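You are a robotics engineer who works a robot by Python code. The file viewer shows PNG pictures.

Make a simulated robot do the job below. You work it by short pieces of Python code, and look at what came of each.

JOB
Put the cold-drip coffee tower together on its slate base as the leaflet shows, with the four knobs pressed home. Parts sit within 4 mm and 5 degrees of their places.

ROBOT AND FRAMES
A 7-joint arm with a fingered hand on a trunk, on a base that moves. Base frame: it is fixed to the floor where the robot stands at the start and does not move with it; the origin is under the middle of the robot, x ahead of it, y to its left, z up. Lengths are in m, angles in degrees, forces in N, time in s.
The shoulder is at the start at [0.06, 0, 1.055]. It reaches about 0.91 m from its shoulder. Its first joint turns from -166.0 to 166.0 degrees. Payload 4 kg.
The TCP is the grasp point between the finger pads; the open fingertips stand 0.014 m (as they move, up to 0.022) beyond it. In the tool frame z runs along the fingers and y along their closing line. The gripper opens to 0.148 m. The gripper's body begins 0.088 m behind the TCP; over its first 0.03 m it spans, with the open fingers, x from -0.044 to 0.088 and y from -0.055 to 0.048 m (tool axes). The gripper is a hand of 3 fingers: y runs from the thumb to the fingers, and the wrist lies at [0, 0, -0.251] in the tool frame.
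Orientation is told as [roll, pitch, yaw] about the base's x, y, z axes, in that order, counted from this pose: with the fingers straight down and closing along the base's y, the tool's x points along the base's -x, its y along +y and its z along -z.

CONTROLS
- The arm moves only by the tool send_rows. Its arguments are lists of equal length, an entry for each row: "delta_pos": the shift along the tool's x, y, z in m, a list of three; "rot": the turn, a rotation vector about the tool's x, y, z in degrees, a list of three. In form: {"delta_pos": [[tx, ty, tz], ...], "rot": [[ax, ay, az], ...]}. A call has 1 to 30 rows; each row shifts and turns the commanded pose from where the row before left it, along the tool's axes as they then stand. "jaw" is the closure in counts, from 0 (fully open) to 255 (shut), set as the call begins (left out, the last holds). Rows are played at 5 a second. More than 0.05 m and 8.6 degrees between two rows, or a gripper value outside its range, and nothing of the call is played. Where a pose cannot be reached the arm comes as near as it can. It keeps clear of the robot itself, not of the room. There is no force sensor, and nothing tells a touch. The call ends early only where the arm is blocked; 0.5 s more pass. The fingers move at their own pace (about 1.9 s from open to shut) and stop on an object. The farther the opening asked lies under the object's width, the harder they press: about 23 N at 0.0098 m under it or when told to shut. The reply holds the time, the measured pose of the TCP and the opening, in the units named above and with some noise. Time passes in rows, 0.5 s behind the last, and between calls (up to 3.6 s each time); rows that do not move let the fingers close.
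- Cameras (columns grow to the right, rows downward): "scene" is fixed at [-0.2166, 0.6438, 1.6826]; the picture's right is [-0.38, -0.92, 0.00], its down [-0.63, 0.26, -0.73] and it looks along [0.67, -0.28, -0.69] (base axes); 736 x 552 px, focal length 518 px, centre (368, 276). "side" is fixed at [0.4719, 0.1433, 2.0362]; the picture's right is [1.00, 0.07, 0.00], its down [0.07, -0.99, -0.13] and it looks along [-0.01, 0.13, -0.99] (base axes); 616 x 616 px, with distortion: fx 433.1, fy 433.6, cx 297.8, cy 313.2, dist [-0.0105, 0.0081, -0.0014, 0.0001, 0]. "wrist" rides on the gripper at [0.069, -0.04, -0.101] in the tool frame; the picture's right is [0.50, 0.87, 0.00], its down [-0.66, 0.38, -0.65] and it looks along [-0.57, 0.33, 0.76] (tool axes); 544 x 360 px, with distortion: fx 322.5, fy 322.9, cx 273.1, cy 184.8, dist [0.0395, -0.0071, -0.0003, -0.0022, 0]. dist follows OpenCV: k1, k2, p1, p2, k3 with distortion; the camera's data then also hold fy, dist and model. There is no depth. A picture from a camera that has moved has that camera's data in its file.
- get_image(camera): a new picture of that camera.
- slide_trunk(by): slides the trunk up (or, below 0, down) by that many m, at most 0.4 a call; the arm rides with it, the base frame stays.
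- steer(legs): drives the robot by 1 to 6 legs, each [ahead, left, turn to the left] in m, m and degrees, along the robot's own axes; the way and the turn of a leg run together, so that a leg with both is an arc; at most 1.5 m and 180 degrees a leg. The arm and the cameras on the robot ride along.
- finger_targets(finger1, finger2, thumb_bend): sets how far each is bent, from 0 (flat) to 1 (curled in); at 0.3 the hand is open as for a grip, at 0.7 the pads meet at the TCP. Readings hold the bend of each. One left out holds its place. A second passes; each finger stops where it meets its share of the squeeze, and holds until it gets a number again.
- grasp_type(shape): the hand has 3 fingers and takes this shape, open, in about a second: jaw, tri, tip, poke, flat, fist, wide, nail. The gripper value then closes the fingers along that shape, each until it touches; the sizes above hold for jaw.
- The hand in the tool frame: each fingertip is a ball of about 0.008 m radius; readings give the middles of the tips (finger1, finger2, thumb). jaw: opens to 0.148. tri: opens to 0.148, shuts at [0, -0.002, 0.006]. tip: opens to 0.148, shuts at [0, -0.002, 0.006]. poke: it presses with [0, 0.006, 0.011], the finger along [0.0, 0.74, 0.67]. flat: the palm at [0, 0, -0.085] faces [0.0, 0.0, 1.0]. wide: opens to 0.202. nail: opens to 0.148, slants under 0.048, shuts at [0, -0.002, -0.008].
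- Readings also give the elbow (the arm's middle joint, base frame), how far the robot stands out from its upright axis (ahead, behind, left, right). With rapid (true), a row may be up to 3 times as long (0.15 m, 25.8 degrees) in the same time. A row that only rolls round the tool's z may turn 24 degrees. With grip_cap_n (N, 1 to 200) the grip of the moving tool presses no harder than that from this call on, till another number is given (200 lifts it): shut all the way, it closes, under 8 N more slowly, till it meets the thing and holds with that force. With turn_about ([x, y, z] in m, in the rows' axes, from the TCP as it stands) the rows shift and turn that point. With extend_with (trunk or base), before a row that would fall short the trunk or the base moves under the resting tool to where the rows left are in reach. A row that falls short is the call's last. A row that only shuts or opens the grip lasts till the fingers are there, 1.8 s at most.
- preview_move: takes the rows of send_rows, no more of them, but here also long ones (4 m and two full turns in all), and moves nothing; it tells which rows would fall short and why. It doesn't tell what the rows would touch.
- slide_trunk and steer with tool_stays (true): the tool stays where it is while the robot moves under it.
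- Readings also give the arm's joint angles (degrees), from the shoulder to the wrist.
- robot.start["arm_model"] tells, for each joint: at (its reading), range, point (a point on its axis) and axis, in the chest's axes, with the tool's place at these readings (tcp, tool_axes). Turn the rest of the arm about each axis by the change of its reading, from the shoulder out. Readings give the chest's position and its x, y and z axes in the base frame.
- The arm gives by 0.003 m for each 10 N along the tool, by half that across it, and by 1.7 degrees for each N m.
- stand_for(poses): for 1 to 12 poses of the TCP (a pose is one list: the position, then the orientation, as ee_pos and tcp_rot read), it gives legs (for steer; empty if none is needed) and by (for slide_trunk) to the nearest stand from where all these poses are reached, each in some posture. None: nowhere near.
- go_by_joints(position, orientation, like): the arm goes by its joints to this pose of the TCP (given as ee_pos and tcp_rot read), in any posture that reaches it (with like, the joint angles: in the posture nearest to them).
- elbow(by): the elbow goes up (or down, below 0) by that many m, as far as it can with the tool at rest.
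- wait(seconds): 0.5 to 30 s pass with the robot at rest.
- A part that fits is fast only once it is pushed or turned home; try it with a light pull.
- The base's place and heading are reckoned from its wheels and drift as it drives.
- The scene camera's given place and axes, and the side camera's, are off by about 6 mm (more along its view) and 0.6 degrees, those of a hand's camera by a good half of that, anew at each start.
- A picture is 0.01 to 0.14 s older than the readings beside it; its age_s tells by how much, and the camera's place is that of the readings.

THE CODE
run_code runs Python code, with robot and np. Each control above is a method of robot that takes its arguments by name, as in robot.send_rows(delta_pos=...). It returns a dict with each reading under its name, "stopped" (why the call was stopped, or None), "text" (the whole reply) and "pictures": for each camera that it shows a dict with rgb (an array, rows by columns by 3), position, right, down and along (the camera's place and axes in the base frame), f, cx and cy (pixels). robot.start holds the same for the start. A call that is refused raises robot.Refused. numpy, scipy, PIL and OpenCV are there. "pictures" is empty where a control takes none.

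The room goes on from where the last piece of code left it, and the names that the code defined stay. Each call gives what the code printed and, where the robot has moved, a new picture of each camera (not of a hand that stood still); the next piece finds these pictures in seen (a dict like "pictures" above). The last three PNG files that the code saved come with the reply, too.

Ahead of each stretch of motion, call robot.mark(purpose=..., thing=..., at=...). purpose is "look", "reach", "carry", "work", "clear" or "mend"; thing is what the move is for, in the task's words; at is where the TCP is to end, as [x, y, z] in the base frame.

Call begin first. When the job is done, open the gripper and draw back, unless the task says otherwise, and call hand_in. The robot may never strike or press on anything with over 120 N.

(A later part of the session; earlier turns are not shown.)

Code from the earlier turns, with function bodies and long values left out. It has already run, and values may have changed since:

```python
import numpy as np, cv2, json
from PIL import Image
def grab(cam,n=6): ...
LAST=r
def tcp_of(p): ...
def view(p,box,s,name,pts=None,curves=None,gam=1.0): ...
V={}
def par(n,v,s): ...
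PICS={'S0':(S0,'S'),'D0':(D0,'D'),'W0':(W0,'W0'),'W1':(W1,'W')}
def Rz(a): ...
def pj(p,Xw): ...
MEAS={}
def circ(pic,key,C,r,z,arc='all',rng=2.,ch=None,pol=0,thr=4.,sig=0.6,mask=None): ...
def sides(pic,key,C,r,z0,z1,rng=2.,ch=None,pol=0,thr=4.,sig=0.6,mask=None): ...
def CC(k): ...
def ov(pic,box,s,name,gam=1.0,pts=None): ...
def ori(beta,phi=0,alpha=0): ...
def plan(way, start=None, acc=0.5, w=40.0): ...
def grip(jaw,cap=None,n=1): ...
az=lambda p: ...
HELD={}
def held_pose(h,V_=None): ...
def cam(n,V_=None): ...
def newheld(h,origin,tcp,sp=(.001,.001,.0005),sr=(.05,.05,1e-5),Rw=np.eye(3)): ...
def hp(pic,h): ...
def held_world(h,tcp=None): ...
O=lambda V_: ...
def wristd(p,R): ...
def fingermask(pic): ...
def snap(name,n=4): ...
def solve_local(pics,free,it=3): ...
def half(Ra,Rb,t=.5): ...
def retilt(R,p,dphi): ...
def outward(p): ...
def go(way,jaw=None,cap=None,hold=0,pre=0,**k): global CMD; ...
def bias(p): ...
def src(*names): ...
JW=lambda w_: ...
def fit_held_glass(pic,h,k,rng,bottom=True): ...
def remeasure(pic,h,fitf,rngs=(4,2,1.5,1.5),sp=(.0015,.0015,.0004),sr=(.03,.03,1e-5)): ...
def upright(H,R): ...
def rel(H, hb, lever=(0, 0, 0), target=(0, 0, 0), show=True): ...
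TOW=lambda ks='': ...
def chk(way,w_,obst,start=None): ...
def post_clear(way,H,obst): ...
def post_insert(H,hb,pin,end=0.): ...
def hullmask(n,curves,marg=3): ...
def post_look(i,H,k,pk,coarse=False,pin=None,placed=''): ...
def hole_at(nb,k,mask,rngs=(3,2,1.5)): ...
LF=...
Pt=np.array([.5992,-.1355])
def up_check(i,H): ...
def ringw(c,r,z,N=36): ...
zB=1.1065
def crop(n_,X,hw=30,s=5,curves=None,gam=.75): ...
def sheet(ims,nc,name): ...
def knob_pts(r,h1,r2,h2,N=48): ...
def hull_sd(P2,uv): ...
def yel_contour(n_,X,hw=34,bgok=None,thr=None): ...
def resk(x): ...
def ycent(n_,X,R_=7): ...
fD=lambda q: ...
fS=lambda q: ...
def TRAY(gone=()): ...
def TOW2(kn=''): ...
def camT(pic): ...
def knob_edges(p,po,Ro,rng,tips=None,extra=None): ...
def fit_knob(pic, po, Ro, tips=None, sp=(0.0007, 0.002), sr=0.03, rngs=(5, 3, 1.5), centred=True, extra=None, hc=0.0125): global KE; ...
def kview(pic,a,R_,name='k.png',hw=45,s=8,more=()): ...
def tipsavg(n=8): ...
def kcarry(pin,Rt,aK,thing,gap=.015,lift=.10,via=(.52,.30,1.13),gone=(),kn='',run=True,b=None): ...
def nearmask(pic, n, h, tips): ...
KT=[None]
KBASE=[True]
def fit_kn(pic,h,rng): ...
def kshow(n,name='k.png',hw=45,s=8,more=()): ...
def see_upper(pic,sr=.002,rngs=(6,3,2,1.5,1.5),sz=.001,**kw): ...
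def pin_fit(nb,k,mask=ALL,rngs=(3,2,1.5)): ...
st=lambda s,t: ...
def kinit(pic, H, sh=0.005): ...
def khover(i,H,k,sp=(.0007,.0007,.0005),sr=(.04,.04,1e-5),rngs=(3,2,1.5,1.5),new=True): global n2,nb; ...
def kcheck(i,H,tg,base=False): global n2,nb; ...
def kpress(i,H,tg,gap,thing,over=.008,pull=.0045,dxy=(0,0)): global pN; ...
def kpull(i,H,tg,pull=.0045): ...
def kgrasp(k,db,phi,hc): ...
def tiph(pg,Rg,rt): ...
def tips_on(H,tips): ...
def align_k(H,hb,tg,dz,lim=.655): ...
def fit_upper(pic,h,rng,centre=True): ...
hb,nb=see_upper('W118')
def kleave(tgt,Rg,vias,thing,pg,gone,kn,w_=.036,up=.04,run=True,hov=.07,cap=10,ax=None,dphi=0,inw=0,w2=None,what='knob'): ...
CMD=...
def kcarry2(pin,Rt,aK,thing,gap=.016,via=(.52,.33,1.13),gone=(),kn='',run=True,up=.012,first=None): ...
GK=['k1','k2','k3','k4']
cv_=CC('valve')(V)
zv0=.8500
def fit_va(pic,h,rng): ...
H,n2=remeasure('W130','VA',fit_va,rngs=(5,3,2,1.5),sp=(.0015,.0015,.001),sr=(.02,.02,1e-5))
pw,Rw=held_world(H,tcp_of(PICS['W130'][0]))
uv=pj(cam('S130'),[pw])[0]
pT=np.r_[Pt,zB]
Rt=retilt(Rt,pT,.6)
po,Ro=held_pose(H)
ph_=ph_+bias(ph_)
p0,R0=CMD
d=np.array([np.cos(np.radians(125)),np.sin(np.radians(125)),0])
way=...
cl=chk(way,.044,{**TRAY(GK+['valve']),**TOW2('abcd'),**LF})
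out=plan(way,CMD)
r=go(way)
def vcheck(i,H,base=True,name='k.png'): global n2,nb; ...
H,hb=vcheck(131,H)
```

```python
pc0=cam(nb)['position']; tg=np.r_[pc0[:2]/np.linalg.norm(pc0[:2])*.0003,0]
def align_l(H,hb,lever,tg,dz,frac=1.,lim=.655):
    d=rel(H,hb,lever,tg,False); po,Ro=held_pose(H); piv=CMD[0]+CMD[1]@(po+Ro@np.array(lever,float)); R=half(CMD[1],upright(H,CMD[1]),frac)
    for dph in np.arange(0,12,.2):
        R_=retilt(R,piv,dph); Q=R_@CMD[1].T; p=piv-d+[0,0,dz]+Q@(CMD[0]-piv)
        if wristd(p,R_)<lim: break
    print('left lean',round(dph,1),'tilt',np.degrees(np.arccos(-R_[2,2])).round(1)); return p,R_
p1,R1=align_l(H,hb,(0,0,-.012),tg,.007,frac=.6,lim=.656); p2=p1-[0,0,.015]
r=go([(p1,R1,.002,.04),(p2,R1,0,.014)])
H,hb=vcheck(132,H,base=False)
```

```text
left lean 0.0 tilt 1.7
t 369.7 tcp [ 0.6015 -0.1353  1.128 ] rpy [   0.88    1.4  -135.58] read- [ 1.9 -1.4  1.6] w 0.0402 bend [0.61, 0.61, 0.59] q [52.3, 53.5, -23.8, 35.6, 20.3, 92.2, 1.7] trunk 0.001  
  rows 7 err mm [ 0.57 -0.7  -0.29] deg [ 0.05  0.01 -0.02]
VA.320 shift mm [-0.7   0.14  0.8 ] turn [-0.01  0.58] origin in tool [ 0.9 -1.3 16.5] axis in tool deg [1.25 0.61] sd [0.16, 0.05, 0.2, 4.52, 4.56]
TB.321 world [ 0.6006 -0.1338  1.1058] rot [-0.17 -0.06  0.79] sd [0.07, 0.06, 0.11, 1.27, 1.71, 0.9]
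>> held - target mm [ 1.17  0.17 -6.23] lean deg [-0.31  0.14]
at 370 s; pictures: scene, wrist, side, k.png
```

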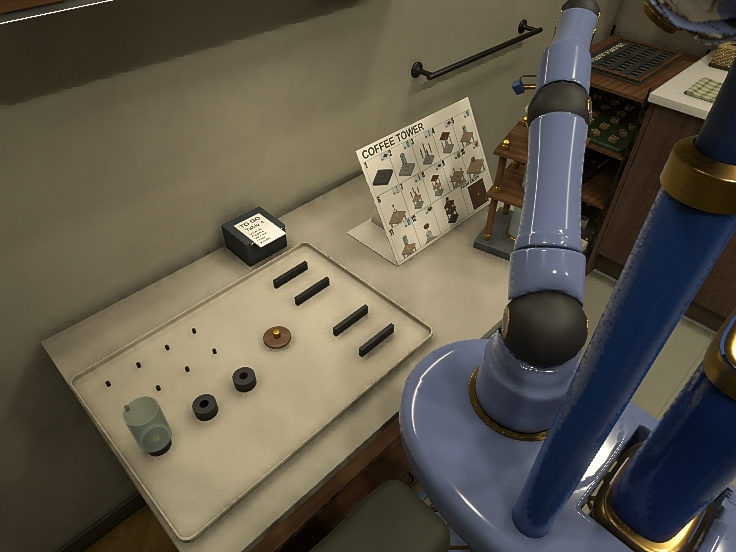

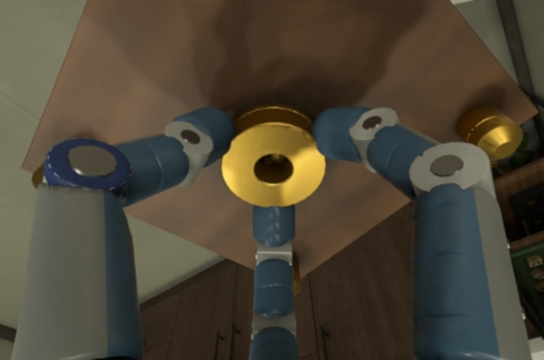

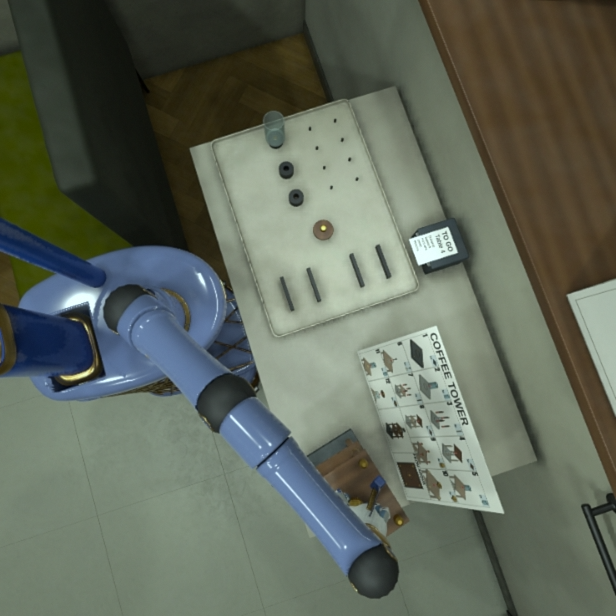

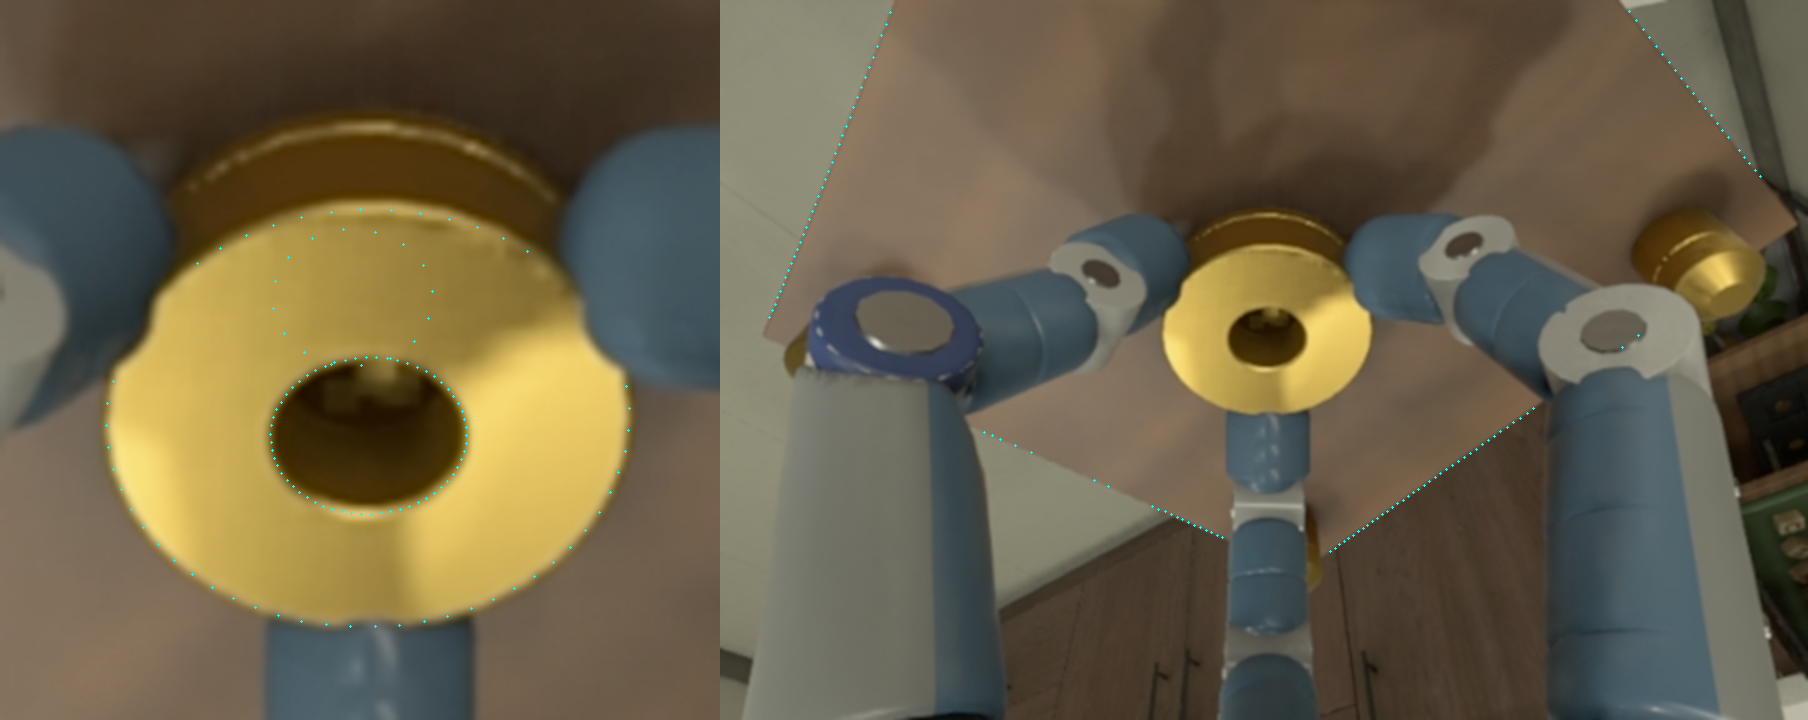

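```python
p0,R0=CMD
r=go([(p0+[-.0012,-.0006,-.0072],R0,0,.014)])
H,hb=vcheck(133,H,base=False)
```

```text
t 370.6 tcp [ 0.5997 -0.137   1.1223] rpy [   1.03    1.32 -135.58] read- [ 1.4  1.2 -1. ] w 0.0403 bend [0.6, 0.61, 0.59] q [51.9, 52.7, -23.8, 38.4, 20.1, 90.3, 1.2] trunk 0.001  
  rows 3 err mm [ 0.04 -1.78  1.21] deg [-0.11 -0.04 -0.03]
VA.322 shift mm [-0.02  0.17  0.37] turn [-0.31  0.34] origin in tool [ 1.1 -1.3 16.2] axis in tool deg [1.23 1.08] sd [0.17, 0.05, 0.21, 4.47, 4.54]
TB.323 world [ 0.6006 -0.1358  1.1066] rot [-0.04  0.13  0.77] sd [0.07, 0.05, 0.11, 1.3, 1.8, 0.91]
>> held - target mm [ -0.52   0.53 -12.46] lean deg [ 0.01 -0.2 ]
at 371 s; pictures: scene, wrist, side, k.png
```

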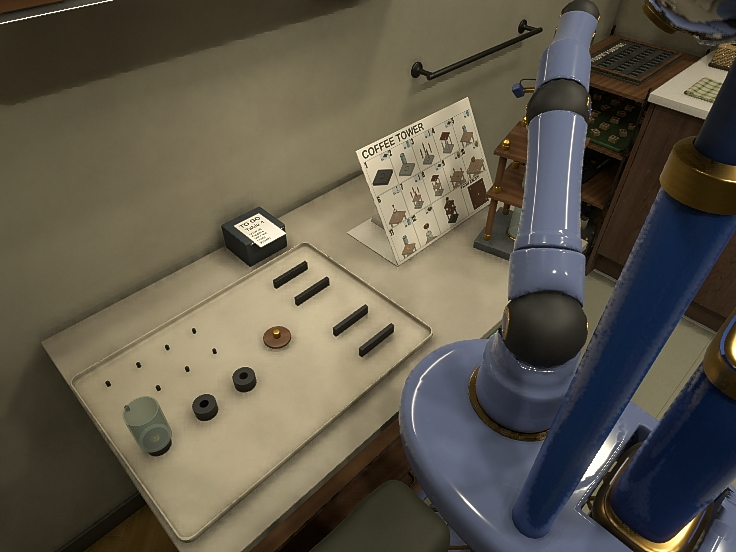

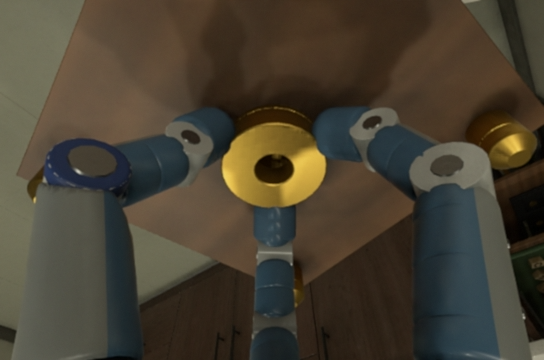

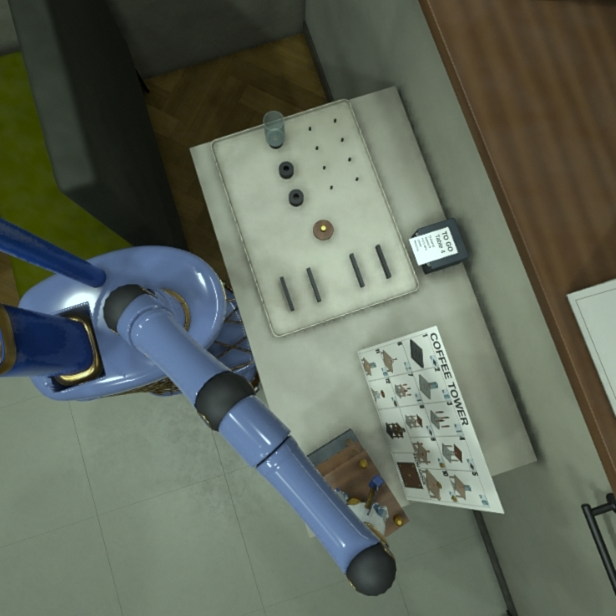

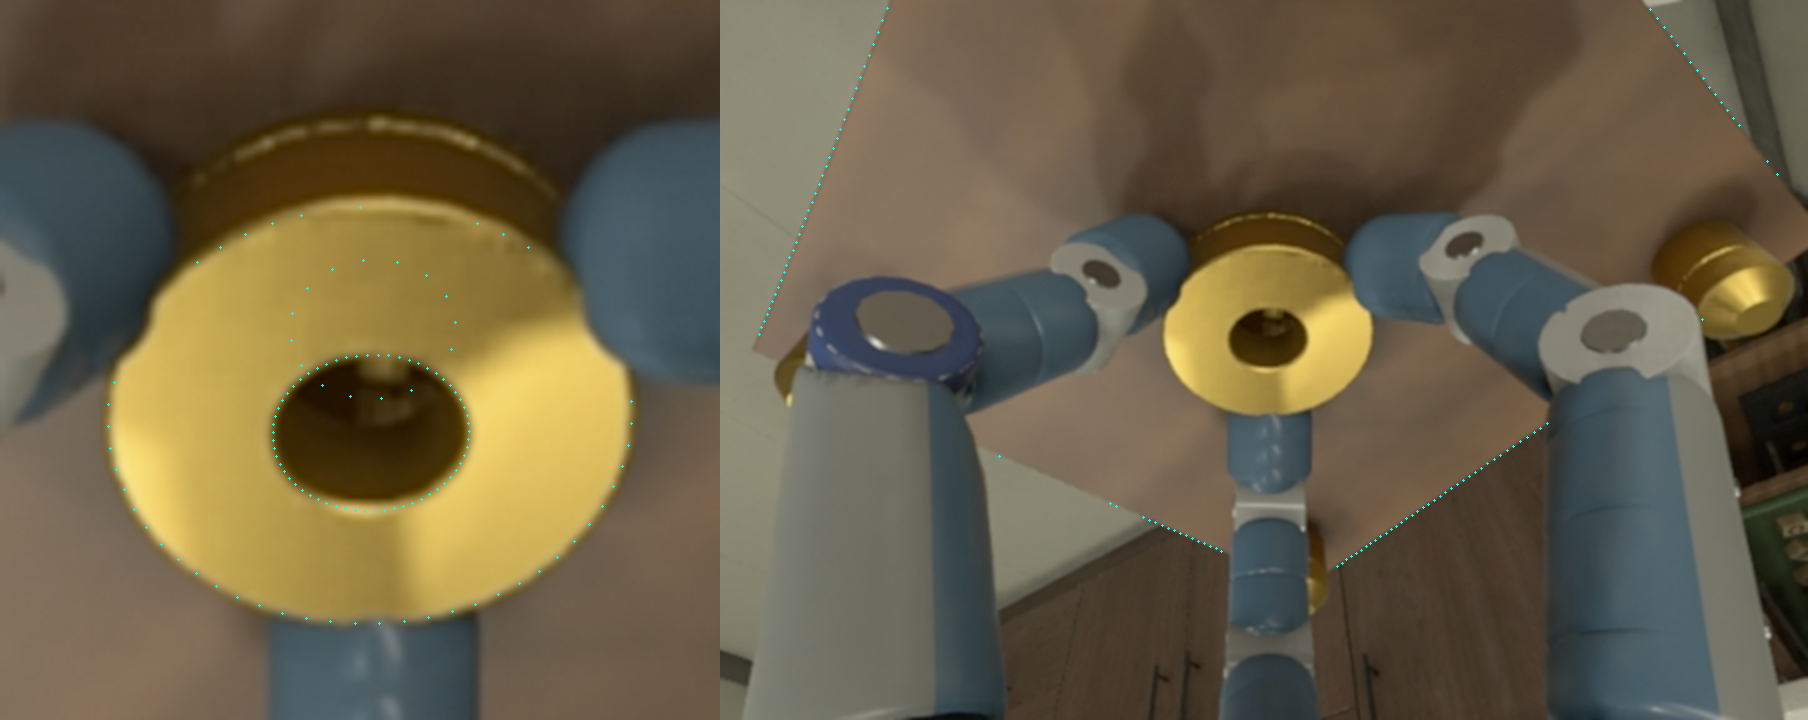

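```python
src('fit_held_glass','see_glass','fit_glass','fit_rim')
ims=[view(cam(n_),(0,0,544,360),1.4,None,gam=.75) for n_ in ('W52','W54','W55','W57')]
sheet(ims,2,'a.png')
```

```text
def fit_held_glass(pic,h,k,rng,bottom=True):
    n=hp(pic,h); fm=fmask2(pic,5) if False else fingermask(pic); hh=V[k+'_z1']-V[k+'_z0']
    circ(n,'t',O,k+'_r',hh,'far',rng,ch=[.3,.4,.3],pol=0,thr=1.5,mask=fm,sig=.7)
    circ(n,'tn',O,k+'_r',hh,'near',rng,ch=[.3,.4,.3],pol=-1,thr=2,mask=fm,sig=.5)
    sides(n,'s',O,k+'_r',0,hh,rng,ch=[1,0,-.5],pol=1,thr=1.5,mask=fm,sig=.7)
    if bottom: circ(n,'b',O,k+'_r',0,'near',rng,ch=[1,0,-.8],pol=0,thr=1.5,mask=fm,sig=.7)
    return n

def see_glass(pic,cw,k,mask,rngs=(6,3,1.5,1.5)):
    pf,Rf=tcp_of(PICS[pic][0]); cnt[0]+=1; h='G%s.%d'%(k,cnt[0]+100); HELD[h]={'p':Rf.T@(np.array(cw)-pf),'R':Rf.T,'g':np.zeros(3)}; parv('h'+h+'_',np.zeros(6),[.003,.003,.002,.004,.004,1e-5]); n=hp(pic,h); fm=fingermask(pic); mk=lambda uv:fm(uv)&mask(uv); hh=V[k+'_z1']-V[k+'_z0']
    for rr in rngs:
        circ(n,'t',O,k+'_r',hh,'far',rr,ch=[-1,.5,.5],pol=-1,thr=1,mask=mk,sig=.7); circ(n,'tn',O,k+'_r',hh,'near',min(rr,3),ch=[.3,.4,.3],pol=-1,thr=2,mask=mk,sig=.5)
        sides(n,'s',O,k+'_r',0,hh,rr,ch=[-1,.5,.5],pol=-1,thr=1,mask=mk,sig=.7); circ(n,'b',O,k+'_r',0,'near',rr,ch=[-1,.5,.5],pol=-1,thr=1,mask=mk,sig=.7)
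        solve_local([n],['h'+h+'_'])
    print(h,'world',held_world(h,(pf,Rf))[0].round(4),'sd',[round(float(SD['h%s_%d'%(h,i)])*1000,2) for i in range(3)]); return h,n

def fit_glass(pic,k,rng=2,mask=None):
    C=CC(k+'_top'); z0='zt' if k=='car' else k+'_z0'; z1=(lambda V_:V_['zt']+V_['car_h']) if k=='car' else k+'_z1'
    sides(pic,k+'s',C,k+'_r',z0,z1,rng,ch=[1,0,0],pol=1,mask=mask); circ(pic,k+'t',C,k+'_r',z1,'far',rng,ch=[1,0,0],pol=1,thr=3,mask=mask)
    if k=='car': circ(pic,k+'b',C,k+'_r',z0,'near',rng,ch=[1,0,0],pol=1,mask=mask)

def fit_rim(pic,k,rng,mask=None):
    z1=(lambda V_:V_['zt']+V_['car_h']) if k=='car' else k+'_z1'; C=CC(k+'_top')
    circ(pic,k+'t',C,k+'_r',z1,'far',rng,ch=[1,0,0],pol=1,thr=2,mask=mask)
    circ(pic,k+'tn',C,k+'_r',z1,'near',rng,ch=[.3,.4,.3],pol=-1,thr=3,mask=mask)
at 371 s; pictures: a.png
```

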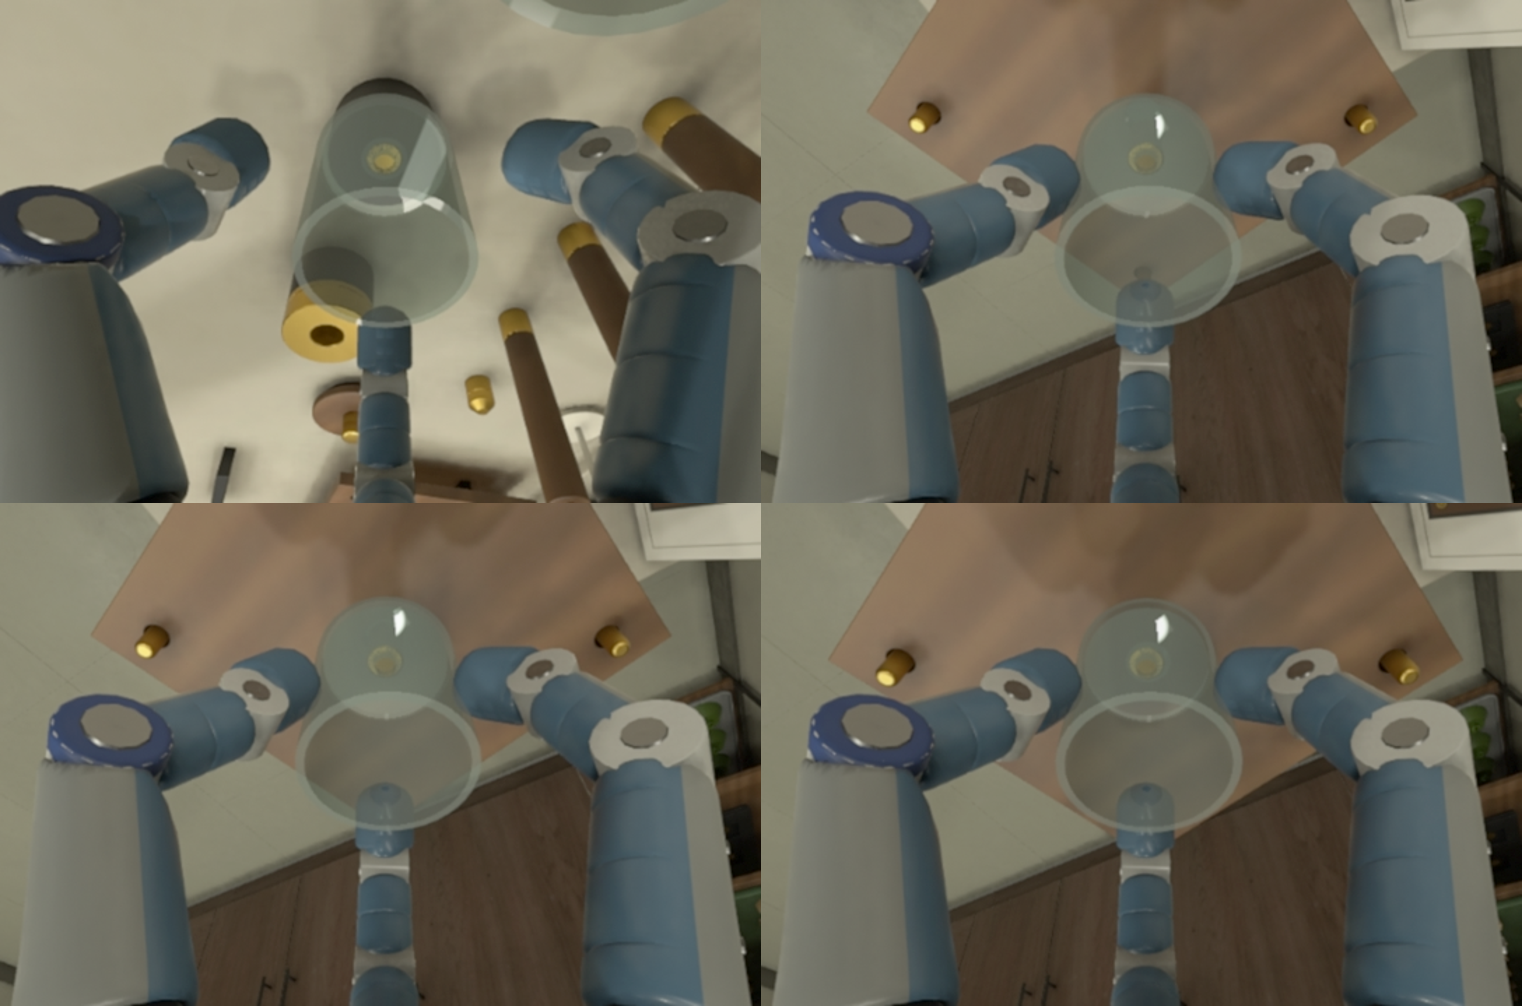

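```python
cg=CC('big_top')(V); c=np.r_[cg,.897]; a=az(c); Rg=ori(a+112,7.5,a); pg=c-Rg[:,2]*.006; tgt=pg+bias(pg)*[.7,.7,1.2]
p0,R0=CMD; R1=retilt(R0,p0,2.5)
way=[(p0+[0,0,.042]-outward(p0)*.002,R1,.02,.12),([.53,.02,1.19],half(R1,Rg,.15),.08,.24),([.45,.50,1.12],half(R1,Rg,.7),.2,.24),(tgt+[0,0,.115],Rg,.05,.24),(tgt,Rg,0,.12)]
ob={**TRAY(GK+['valve']),**TOW2('abcd'),**LF,'valveT':(Pt,.0217,zB+.0165)}
cl=chk(way,.08,ob); assert min(v for k,v in cl.items() if k!='board')>5 and max(wristd(*o) for o in plan(way,CMD))<.657
robot.mark(purpose='clear',thing='valve',at=way[0][0].round(4).tolist())
r=grip(JW(.08),10)
robot.mark(purpose='reach',thing='big glass',at=pg.round(4).tolist())
r=go(way)
snap('W134',8); PICS['D134']=(grab('side',24),'D'); PICS['S134']=(grab('scene',24),'S')
newheld('BG',np.r_[cg,V['big_z0']],tcp_of(PICS['W134'][0]))
fg=lambda pic,h,rng:fit_held_glass(pic,h,'big',rng)
H,n2=remeasure('W134','BG',fg,rngs=(7,4,2,1.5,1.5),sp=(.002,.002,.0015),sr=(.004,.004,1e-5)); ov(n2,(140,20,420,330),3.5,'o.png',.75); tips_on(H,r['fingertips'])
Image.fromarray(np.hstack([view(cam(n_),(475,110,600,275),5.5,None,gam=.8) for n_ in ('S129','S134')])).save('m.png')
```

```text
max reach 0.6459 rows 28 [('board', -0.1), ('big', 9.1), ('valveT', 17.7), ('pind', 20.6), ('pina', 30.9)]
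t 372.3 tcp [ 0.5979 -0.1362  1.1215] rpy [   0.96    1.37 -135.61] read- [2.7 0.2 0.2] w 0.082 bend [0.48, 0.46, 0.48] q [51.8, 52.6, -23.8, 38.7, 20.1, 90.1, 1.1] trunk 0.001  
  tips [[0.0419, 0.0238, 0.0065], [-0.0456, 0.0259, 0.0057], [0.0, -0.0483, 0.0064]]
t 378.4 tcp [0.3505 0.8087 0.9016] rpy [  7.49   1.31 -30.51] read- [-0.4  0.7  0.4] w 0.0791 bend [0.49, 0.49, 0.49] q [-37.0, 57.6, 15.2, 68.6, -16.8, 48.2, 17.6] trunk 0.001  
  rows 28 err mm [-0.15 -1.74 -2.54] deg [ 0.19  0.2  -0.12]
BG.324 shift mm [-0.52 -0.12  2.56] turn [ 0.02 -0.19] origin in tool [-0.2 -6.  49.5] axis in tool deg [1.46 7.36] sd [0.08, 0.04, 0.08, 1.05, 1.03]
o.png origin 140 20 scale 3.5
tips: radius [46.8 48.1 47.5] height [48.7 45.5 37.3]
at 378 s; pictures: scene, wrist, side, o.png, m.png
```

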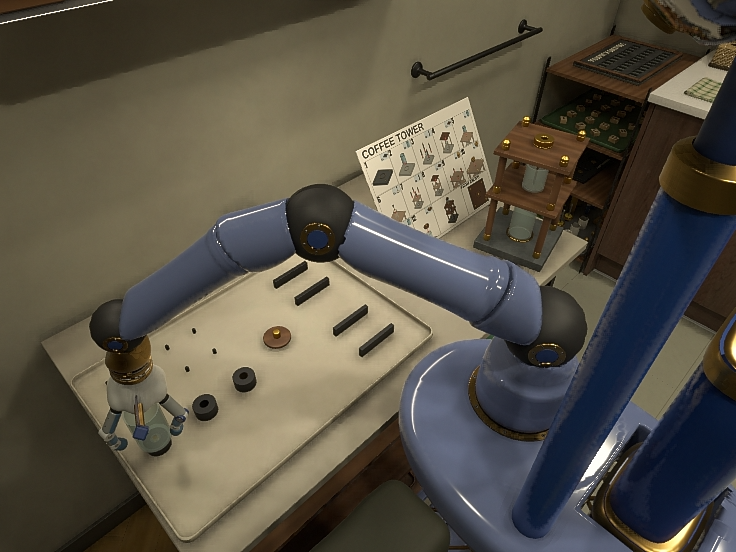

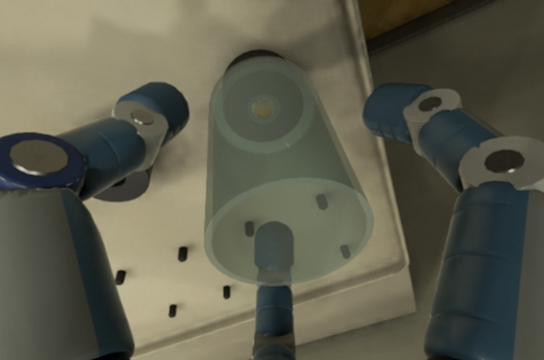

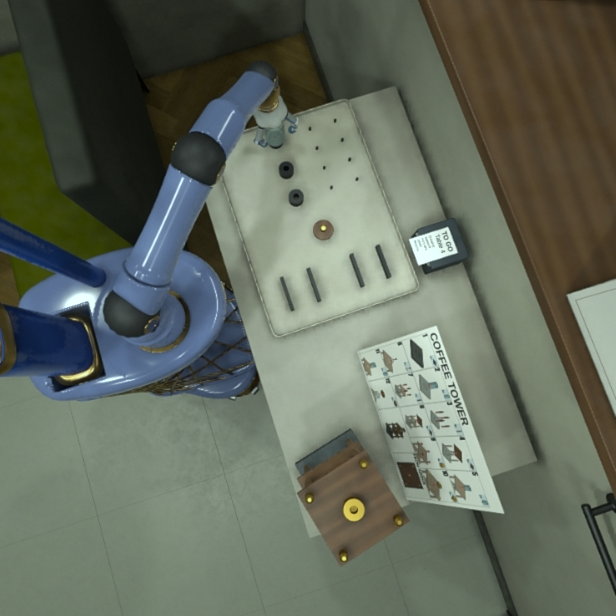

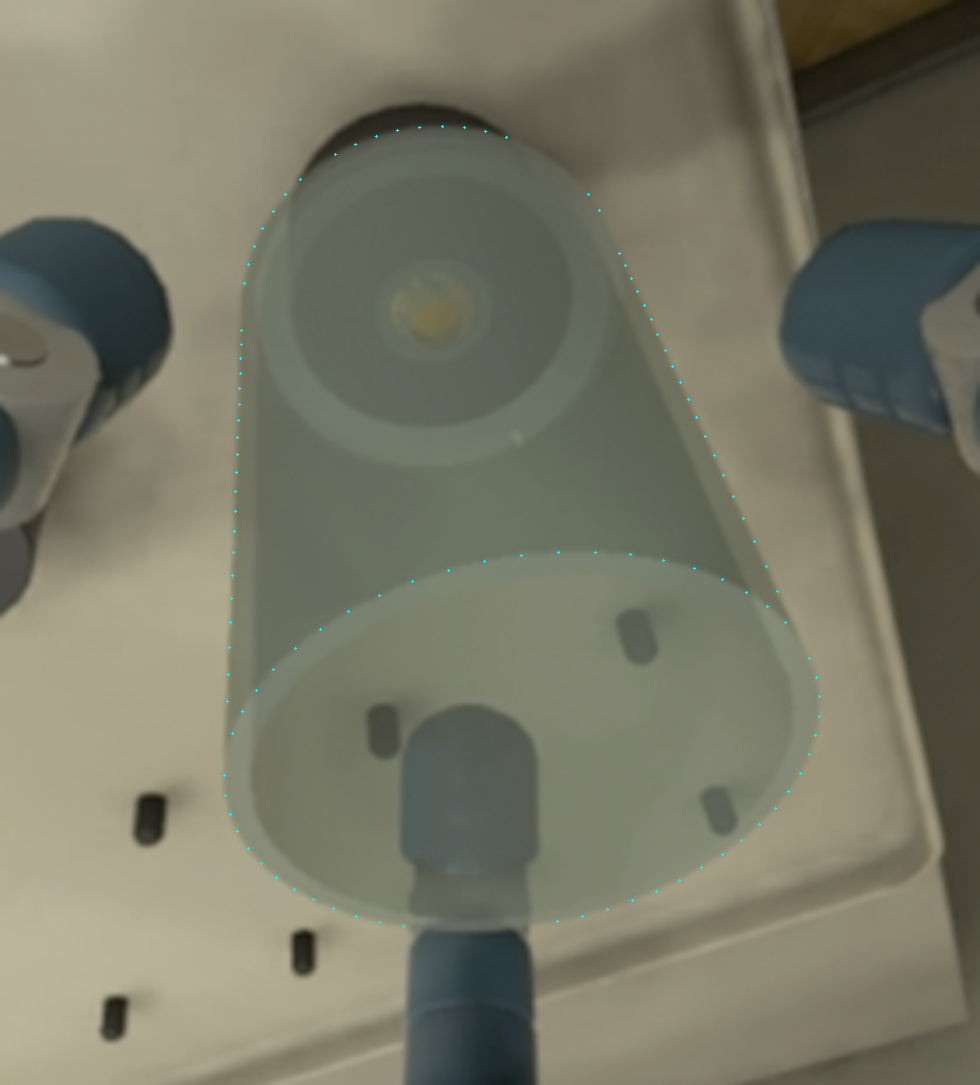

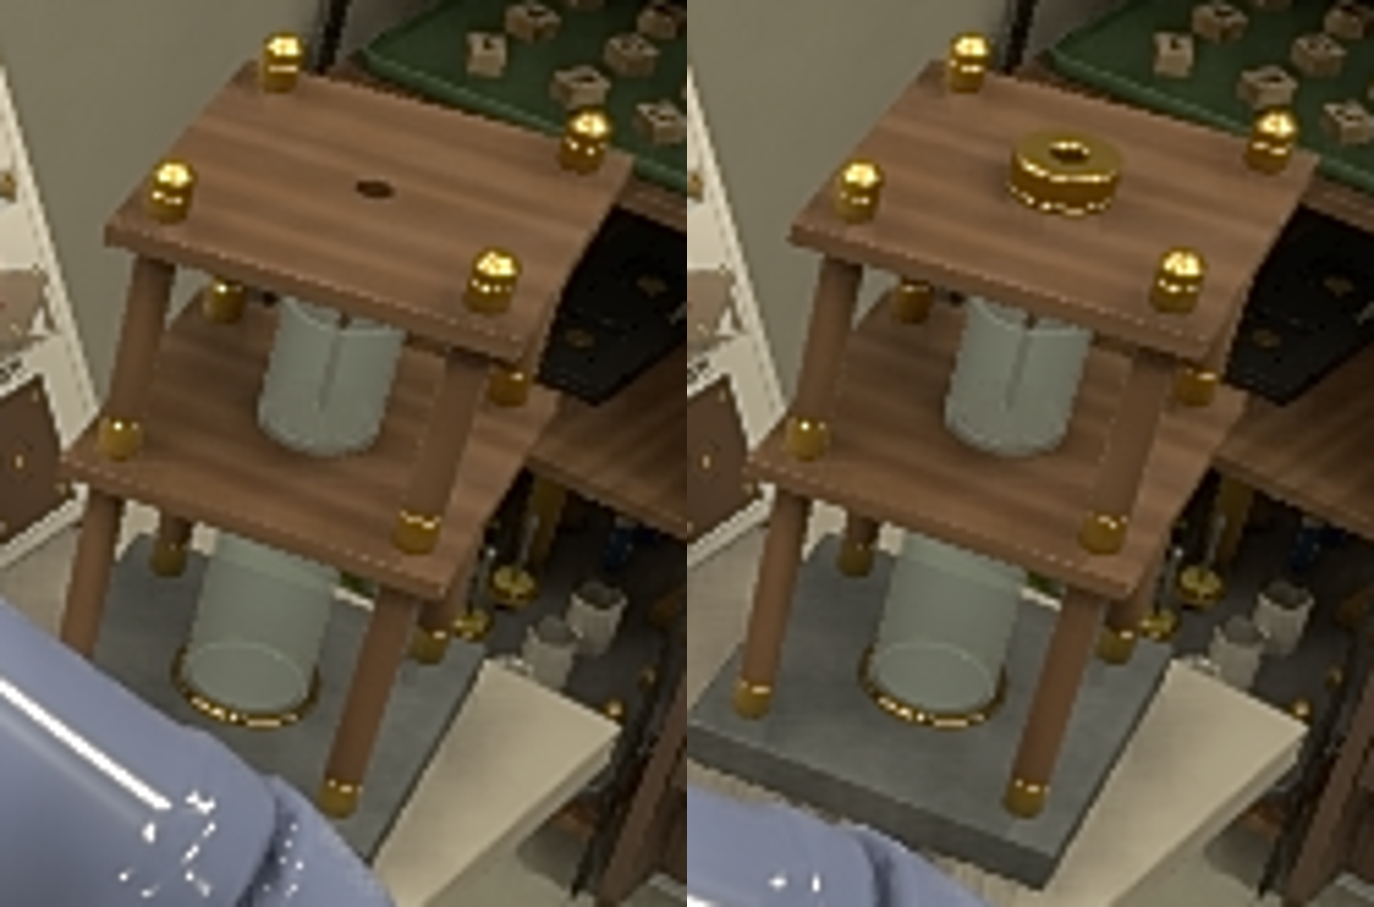

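```python
hh=(V['big_z1']-V['big_z0']); V['big_r']=.0288; V['big_z1']=V['big_z0']+hh*.0288/.028576
H,n2=remeasure('W134',H,fg,rngs=(2,1.5,1.5),sp=(.002,.002,.002),sr=(.004,.004,1e-5)); print(held_world(H,tcp_of(PICS['W134'][0]))[0])
r=grip(255,7); assert .05<r['width']<.062
p0,R0=CMD; robot.mark(purpose='carry',thing='big glass',at=[*Pt.round(4).tolist(),1.176])
r=go([(p0+[0,0,.02],R0,.005,.05),(p0+[0,0,.06],R0,0,.14)],cap=9)
snap('W135',8); PICS['S135']=(grab('scene',24),'S')
H,n2=remeasure('W135',H,fg,rngs=(6,4,2,1.5,1.5),sp=(.002,.002,.001),sr=(.03,.03,1e-5)); ov(n2,(140,20,420,330),3.5,'o.png',.75); tips_on(H,r['fingertips'])
pw,Rw=held_world(H,tcp_of(PICS['W135'][0])); print(pw,np.degrees(Rw[:2,2])); uv=pj(cam('S135'),[pw])[0]
view(cam('S135'),(uv[0]-35,uv[1]-45,uv[0]+35,uv[1]+45),11,'m.png',{str(d_):pw-[0,0,d_/1000] for d_ in (10,20)},[ringw(pw,V['big_r'],pw[2],24)],.8)
```

```text
BG.325 shift mm [ 0.69  0.11 -1.17] turn [ 0.   -0.01] origin in tool [-0.8 -5.7 50.7] axis in tool deg [1.47 7.36] sd [0.08, 0.04, 0.08, 1.05, 1.03]
[0.3507 0.8097 0.8506]
t 380.0 tcp [0.3504 0.8086 0.9019] rpy [  7.49   1.31 -30.5 ] read- [-0.4  0.6  0.4] w 0.0526 bend [0.56, 0.55, 0.56] q [-37.0, 57.5, 15.3, 68.6, -16.8, 48.2, 17.6] trunk 0.001  
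  tips [[0.0295, 0.0173, 0.0056], [-0.0307, 0.0177, 0.0056], [-0.0006, -0.0337, 0.0056]]
t 381.5 tcp [0.351  0.8075 0.9646] rpy [  7.49   1.37 -30.58] read- [ 0.4  0.3 -1.5] w 0.0522 bend [0.56, 0.55, 0.56] q [-36.4, 52.1, 16.3, 67.6, -15.5, 54.5, 16.6] trunk 0.001  
  rows 5 err mm [ 0.38 -2.9   0.49] deg [ 0.22  0.25 -0.19]
BG.326 shift mm [ 0.14  0.44 -0.29] turn [ 0.61 -0.27] origin in tool [-0.7 -4.7 51.1] axis in tool deg [1.4  6.69] sd [0.08, 0.05, 0.09, 1.18, 1.04]
o.png origin 140 20 scale 3.5
tips: radius [32.8 35.5 33.9] height [48.1 47.1 41. ]
[0.3516 0.8095 0.9134] [-0.4228 -0.6544]
m.png origin 110 373 scale 11
at 381 s; pictures: scene, wrist, side, o.png, m.png
```

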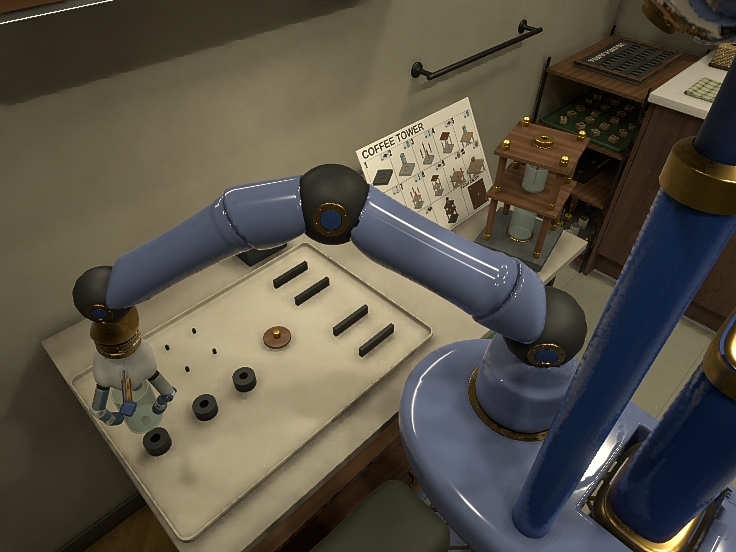

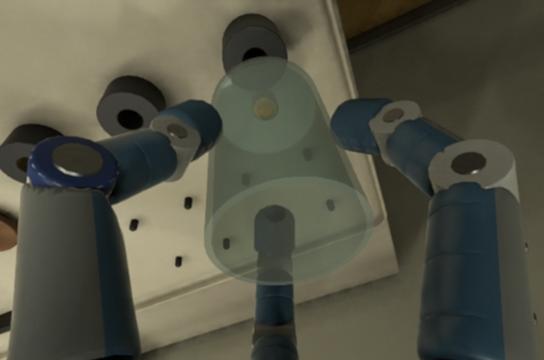

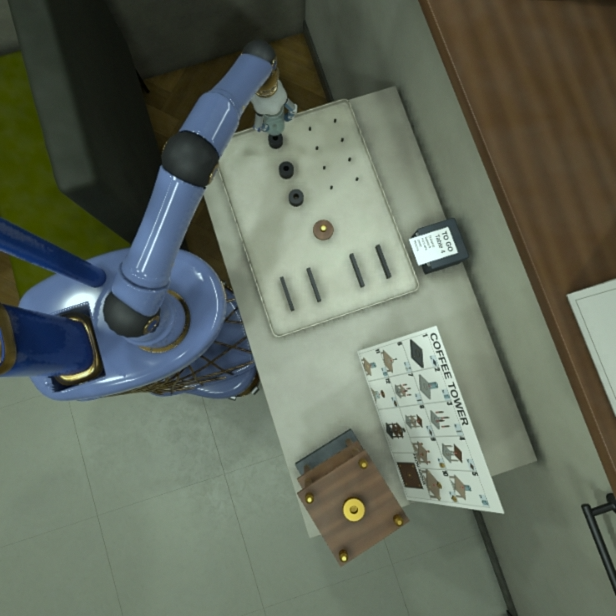

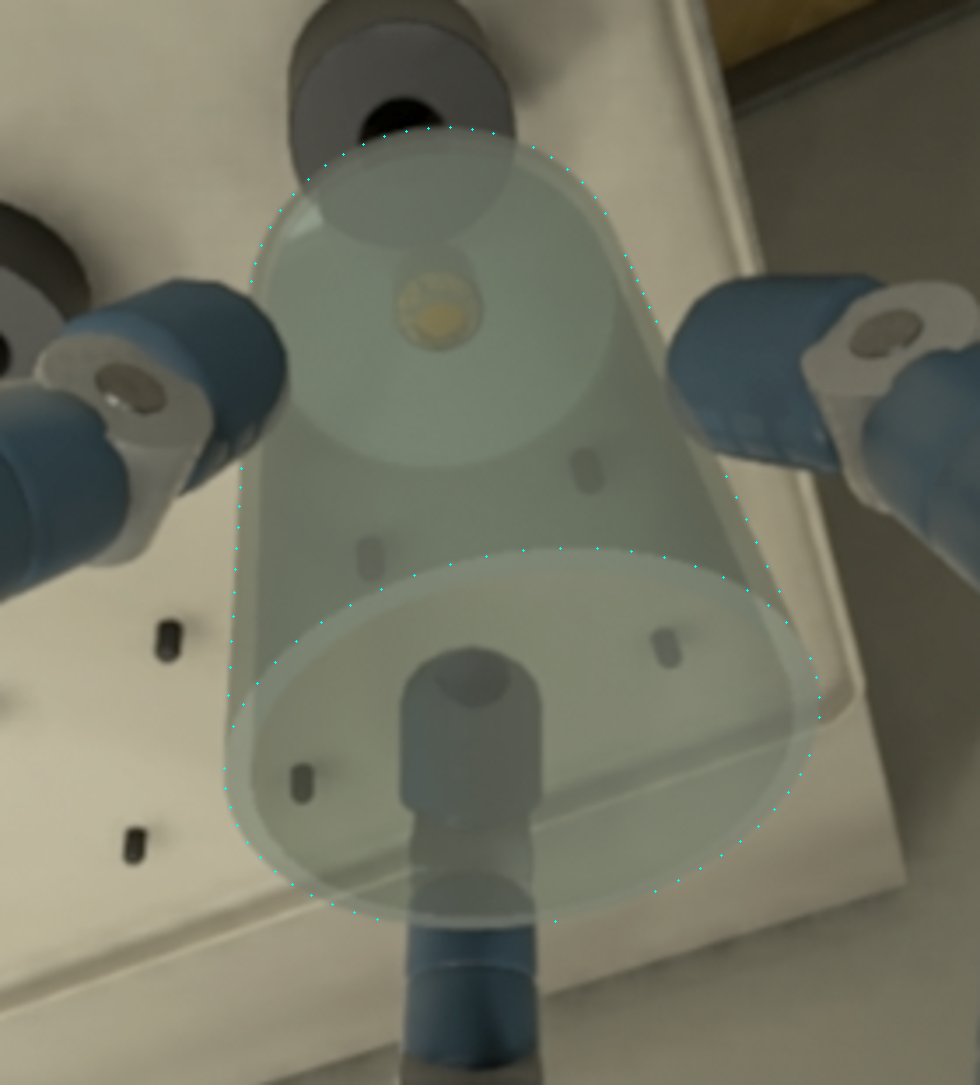

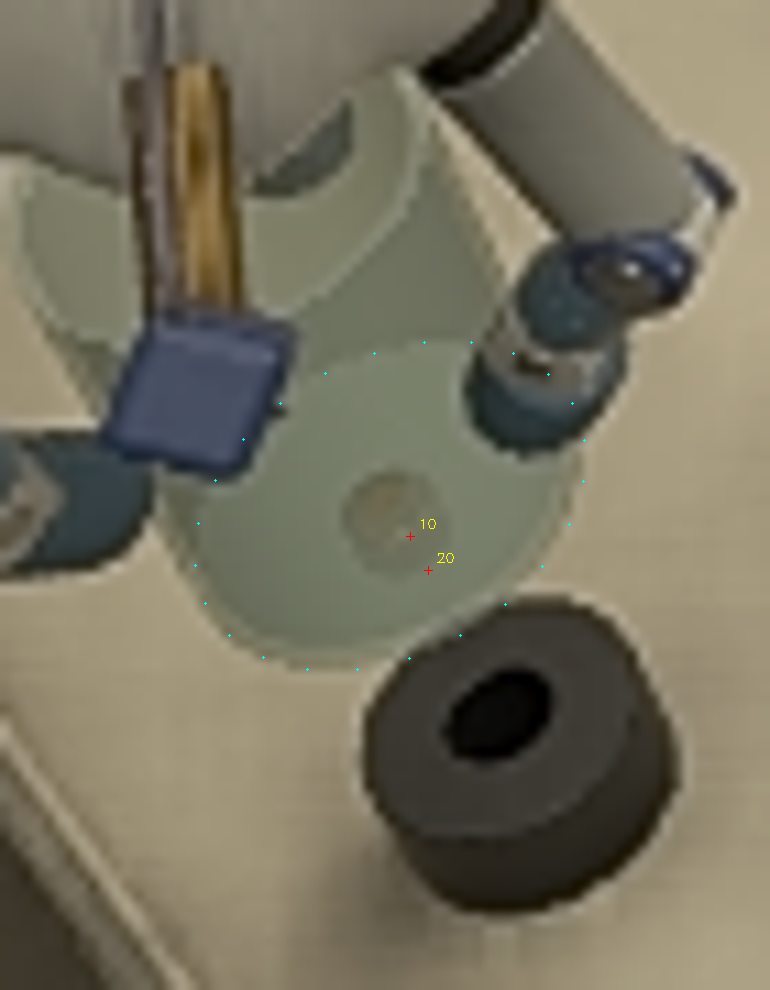

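```python
zV=zB+V['vh']; pT=np.r_[Pt+[.0004,-.0003],zV]; Rt=upright(H,Rz(az(pT)-az(CMD[0]))@CMD[1]); po,Ro=held_pose(H); ph_=pT+[0,0,.024]-Rt@po; ph_=ph_+bias(ph_)*[.7,.7,1]
p0,R0=CMD; d=np.array([np.cos(np.radians(125)),np.sin(np.radians(125)),0])
way=[(p0+[0,0,.06]-outward(p0)*.01,R0,.055,.2),([.50,.30,1.20],half(R0,Rt,.5),.2,.24),(ph_+d*.08+[0,0,.022],half(R0,Rt,.96),.06,.22),(ph_+[0,0,.008],Rt,.008,.13),(ph_,Rt,0,.07)]
cl=chk(way,.056,{**TRAY(GK+['valve','big']),**TOW2('abcd'),**LF}); out=plan(way,CMD); print(np.array([p+R@po for p,R in out])[-11:].round(3).tolist()); assert min(cl.values())>8 and max(wristd(*o) for o in out)<.6572
r=go(way)
def fit_bg(pic,h,rng):
    n=hp(pic,h); fm=fingermask(pic); hh=V['big_z1']-V['big_z0']
    circ(n,'t',O,'big_r',hh,'far',rng,ch=[.3,.4,.3],pol=0,thr=1.5,mask=fm,sig=.7)
    circ(n,'tn',O,'big_r',hh,'near',rng,ch=[.3,.4,.3],pol=-1,thr=2,mask=fm,sig=.5)
    sides(n,'s',O,'big_r',0,hh,rng,ch=[-.3,1,-.3],pol=0,thr=1,mask=fm,sig=.7)
    circ(n,'b',O,'big_r',0,'near',rng,ch=[-1,.5,.5],pol=-1,thr=1,mask=fm,sig=.7)
    return n
def gcheck(i,H,name='k.png'):
    global n2,nb
    snap('W%d'%i,10)
    H,n2=remeasure('W%d'%i,H,fit_bg,rngs=(4,2,1.5,1.5),sp=(.001,.001,.0005),sr=(.02,.02,1e-5)); hb,nb=see_upper('W%d'%i,centre=False); rel(H,hb,(0,0,-.012),(0,0,V['vh']))
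    po,Ro=held_pose(hb); pk,Rk=held_pose(H); f=lambda X:(X@Ro.T+po-pk)@Rk
    a_=view(cam(n2),(205,20,335,164),5,None,None,[f_(V) for (pc_,f_,n_,q,sg) in MEAS.values() if pc_==n2]+[f(ringw((0,0),V['vhr'],V['vh'],12)),f(ringw((0,0),V['vr'],V['vh'],24)),f(ringw((0,0),V['vr'],0,24))],.75); b_=view(cam(nb),(0,0,544,360),2,None,None,[f_(V) for (pc_,f_,n_,q,sg) in MEAS.values() if pc_==nb]+[pj(cam(n2),f_(V)) for (pc_,f_,n_,q,sg) in MEAS.values() if pc_==n2],.75)
    Image.fromarray(np.hstack([a_,b_])).save(name); return H,hb
H,hb=gcheck(136,H)
```

```text
max reach 0.6531 rows 27 [('pind', 72.8), ('board', 74.6), ('pinc', 76.3), ('pina', 76.8), ('pinb', 79.2)]
[[0.519, 0.177, 1.154], [0.525, 0.135, 1.158], [0.532, 0.093, 1.161], [0.538, 0.051, 1.163], [0.544, 0.009, 1.165], [0.55, -0.033, 1.167], [0.56, -0.068, 1.167], [0.572, -0.095, 1.165], [0.586, -0.116, 1.16], [0.599, -0.134, 1.156], [0.601, -0.137, 1.148]]
t 387.5 tcp [ 0.5991 -0.138   1.1984] rpy [   6.6     1.23 -135.65] read- [2.1 0.5 1.8] w 0.0521 bend [0.56, 0.55, 0.56] q [51.9, 49.1, -26.6, 31.6, 21.3, 95.1, 2.1] trunk 0.001  
  rows 27 err mm [-0.44 -1.76 -0.89] deg [-0.04  0.2  -0.15]
BG.327 shift mm [0.41 0.31 0.18] turn [ 0.51 -0.32] origin in tool [-0.9 -3.7 51. ] axis in tool deg [1.41 6.1 ] sd [0.08, 0.05, 0.08, 1.3, 1.06]
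TB.328 world [ 0.6005 -0.136   1.1053] rot [-0.01  0.02  0.72] sd [0.08, 0.11, 0.13, 1.83, 1.88, 1.26]
>> held - target mm [ 0.2  -3.47 13.54] lean deg [-0.41  0.44]
at 388 s; pictures: scene, wrist, side, k.png
```

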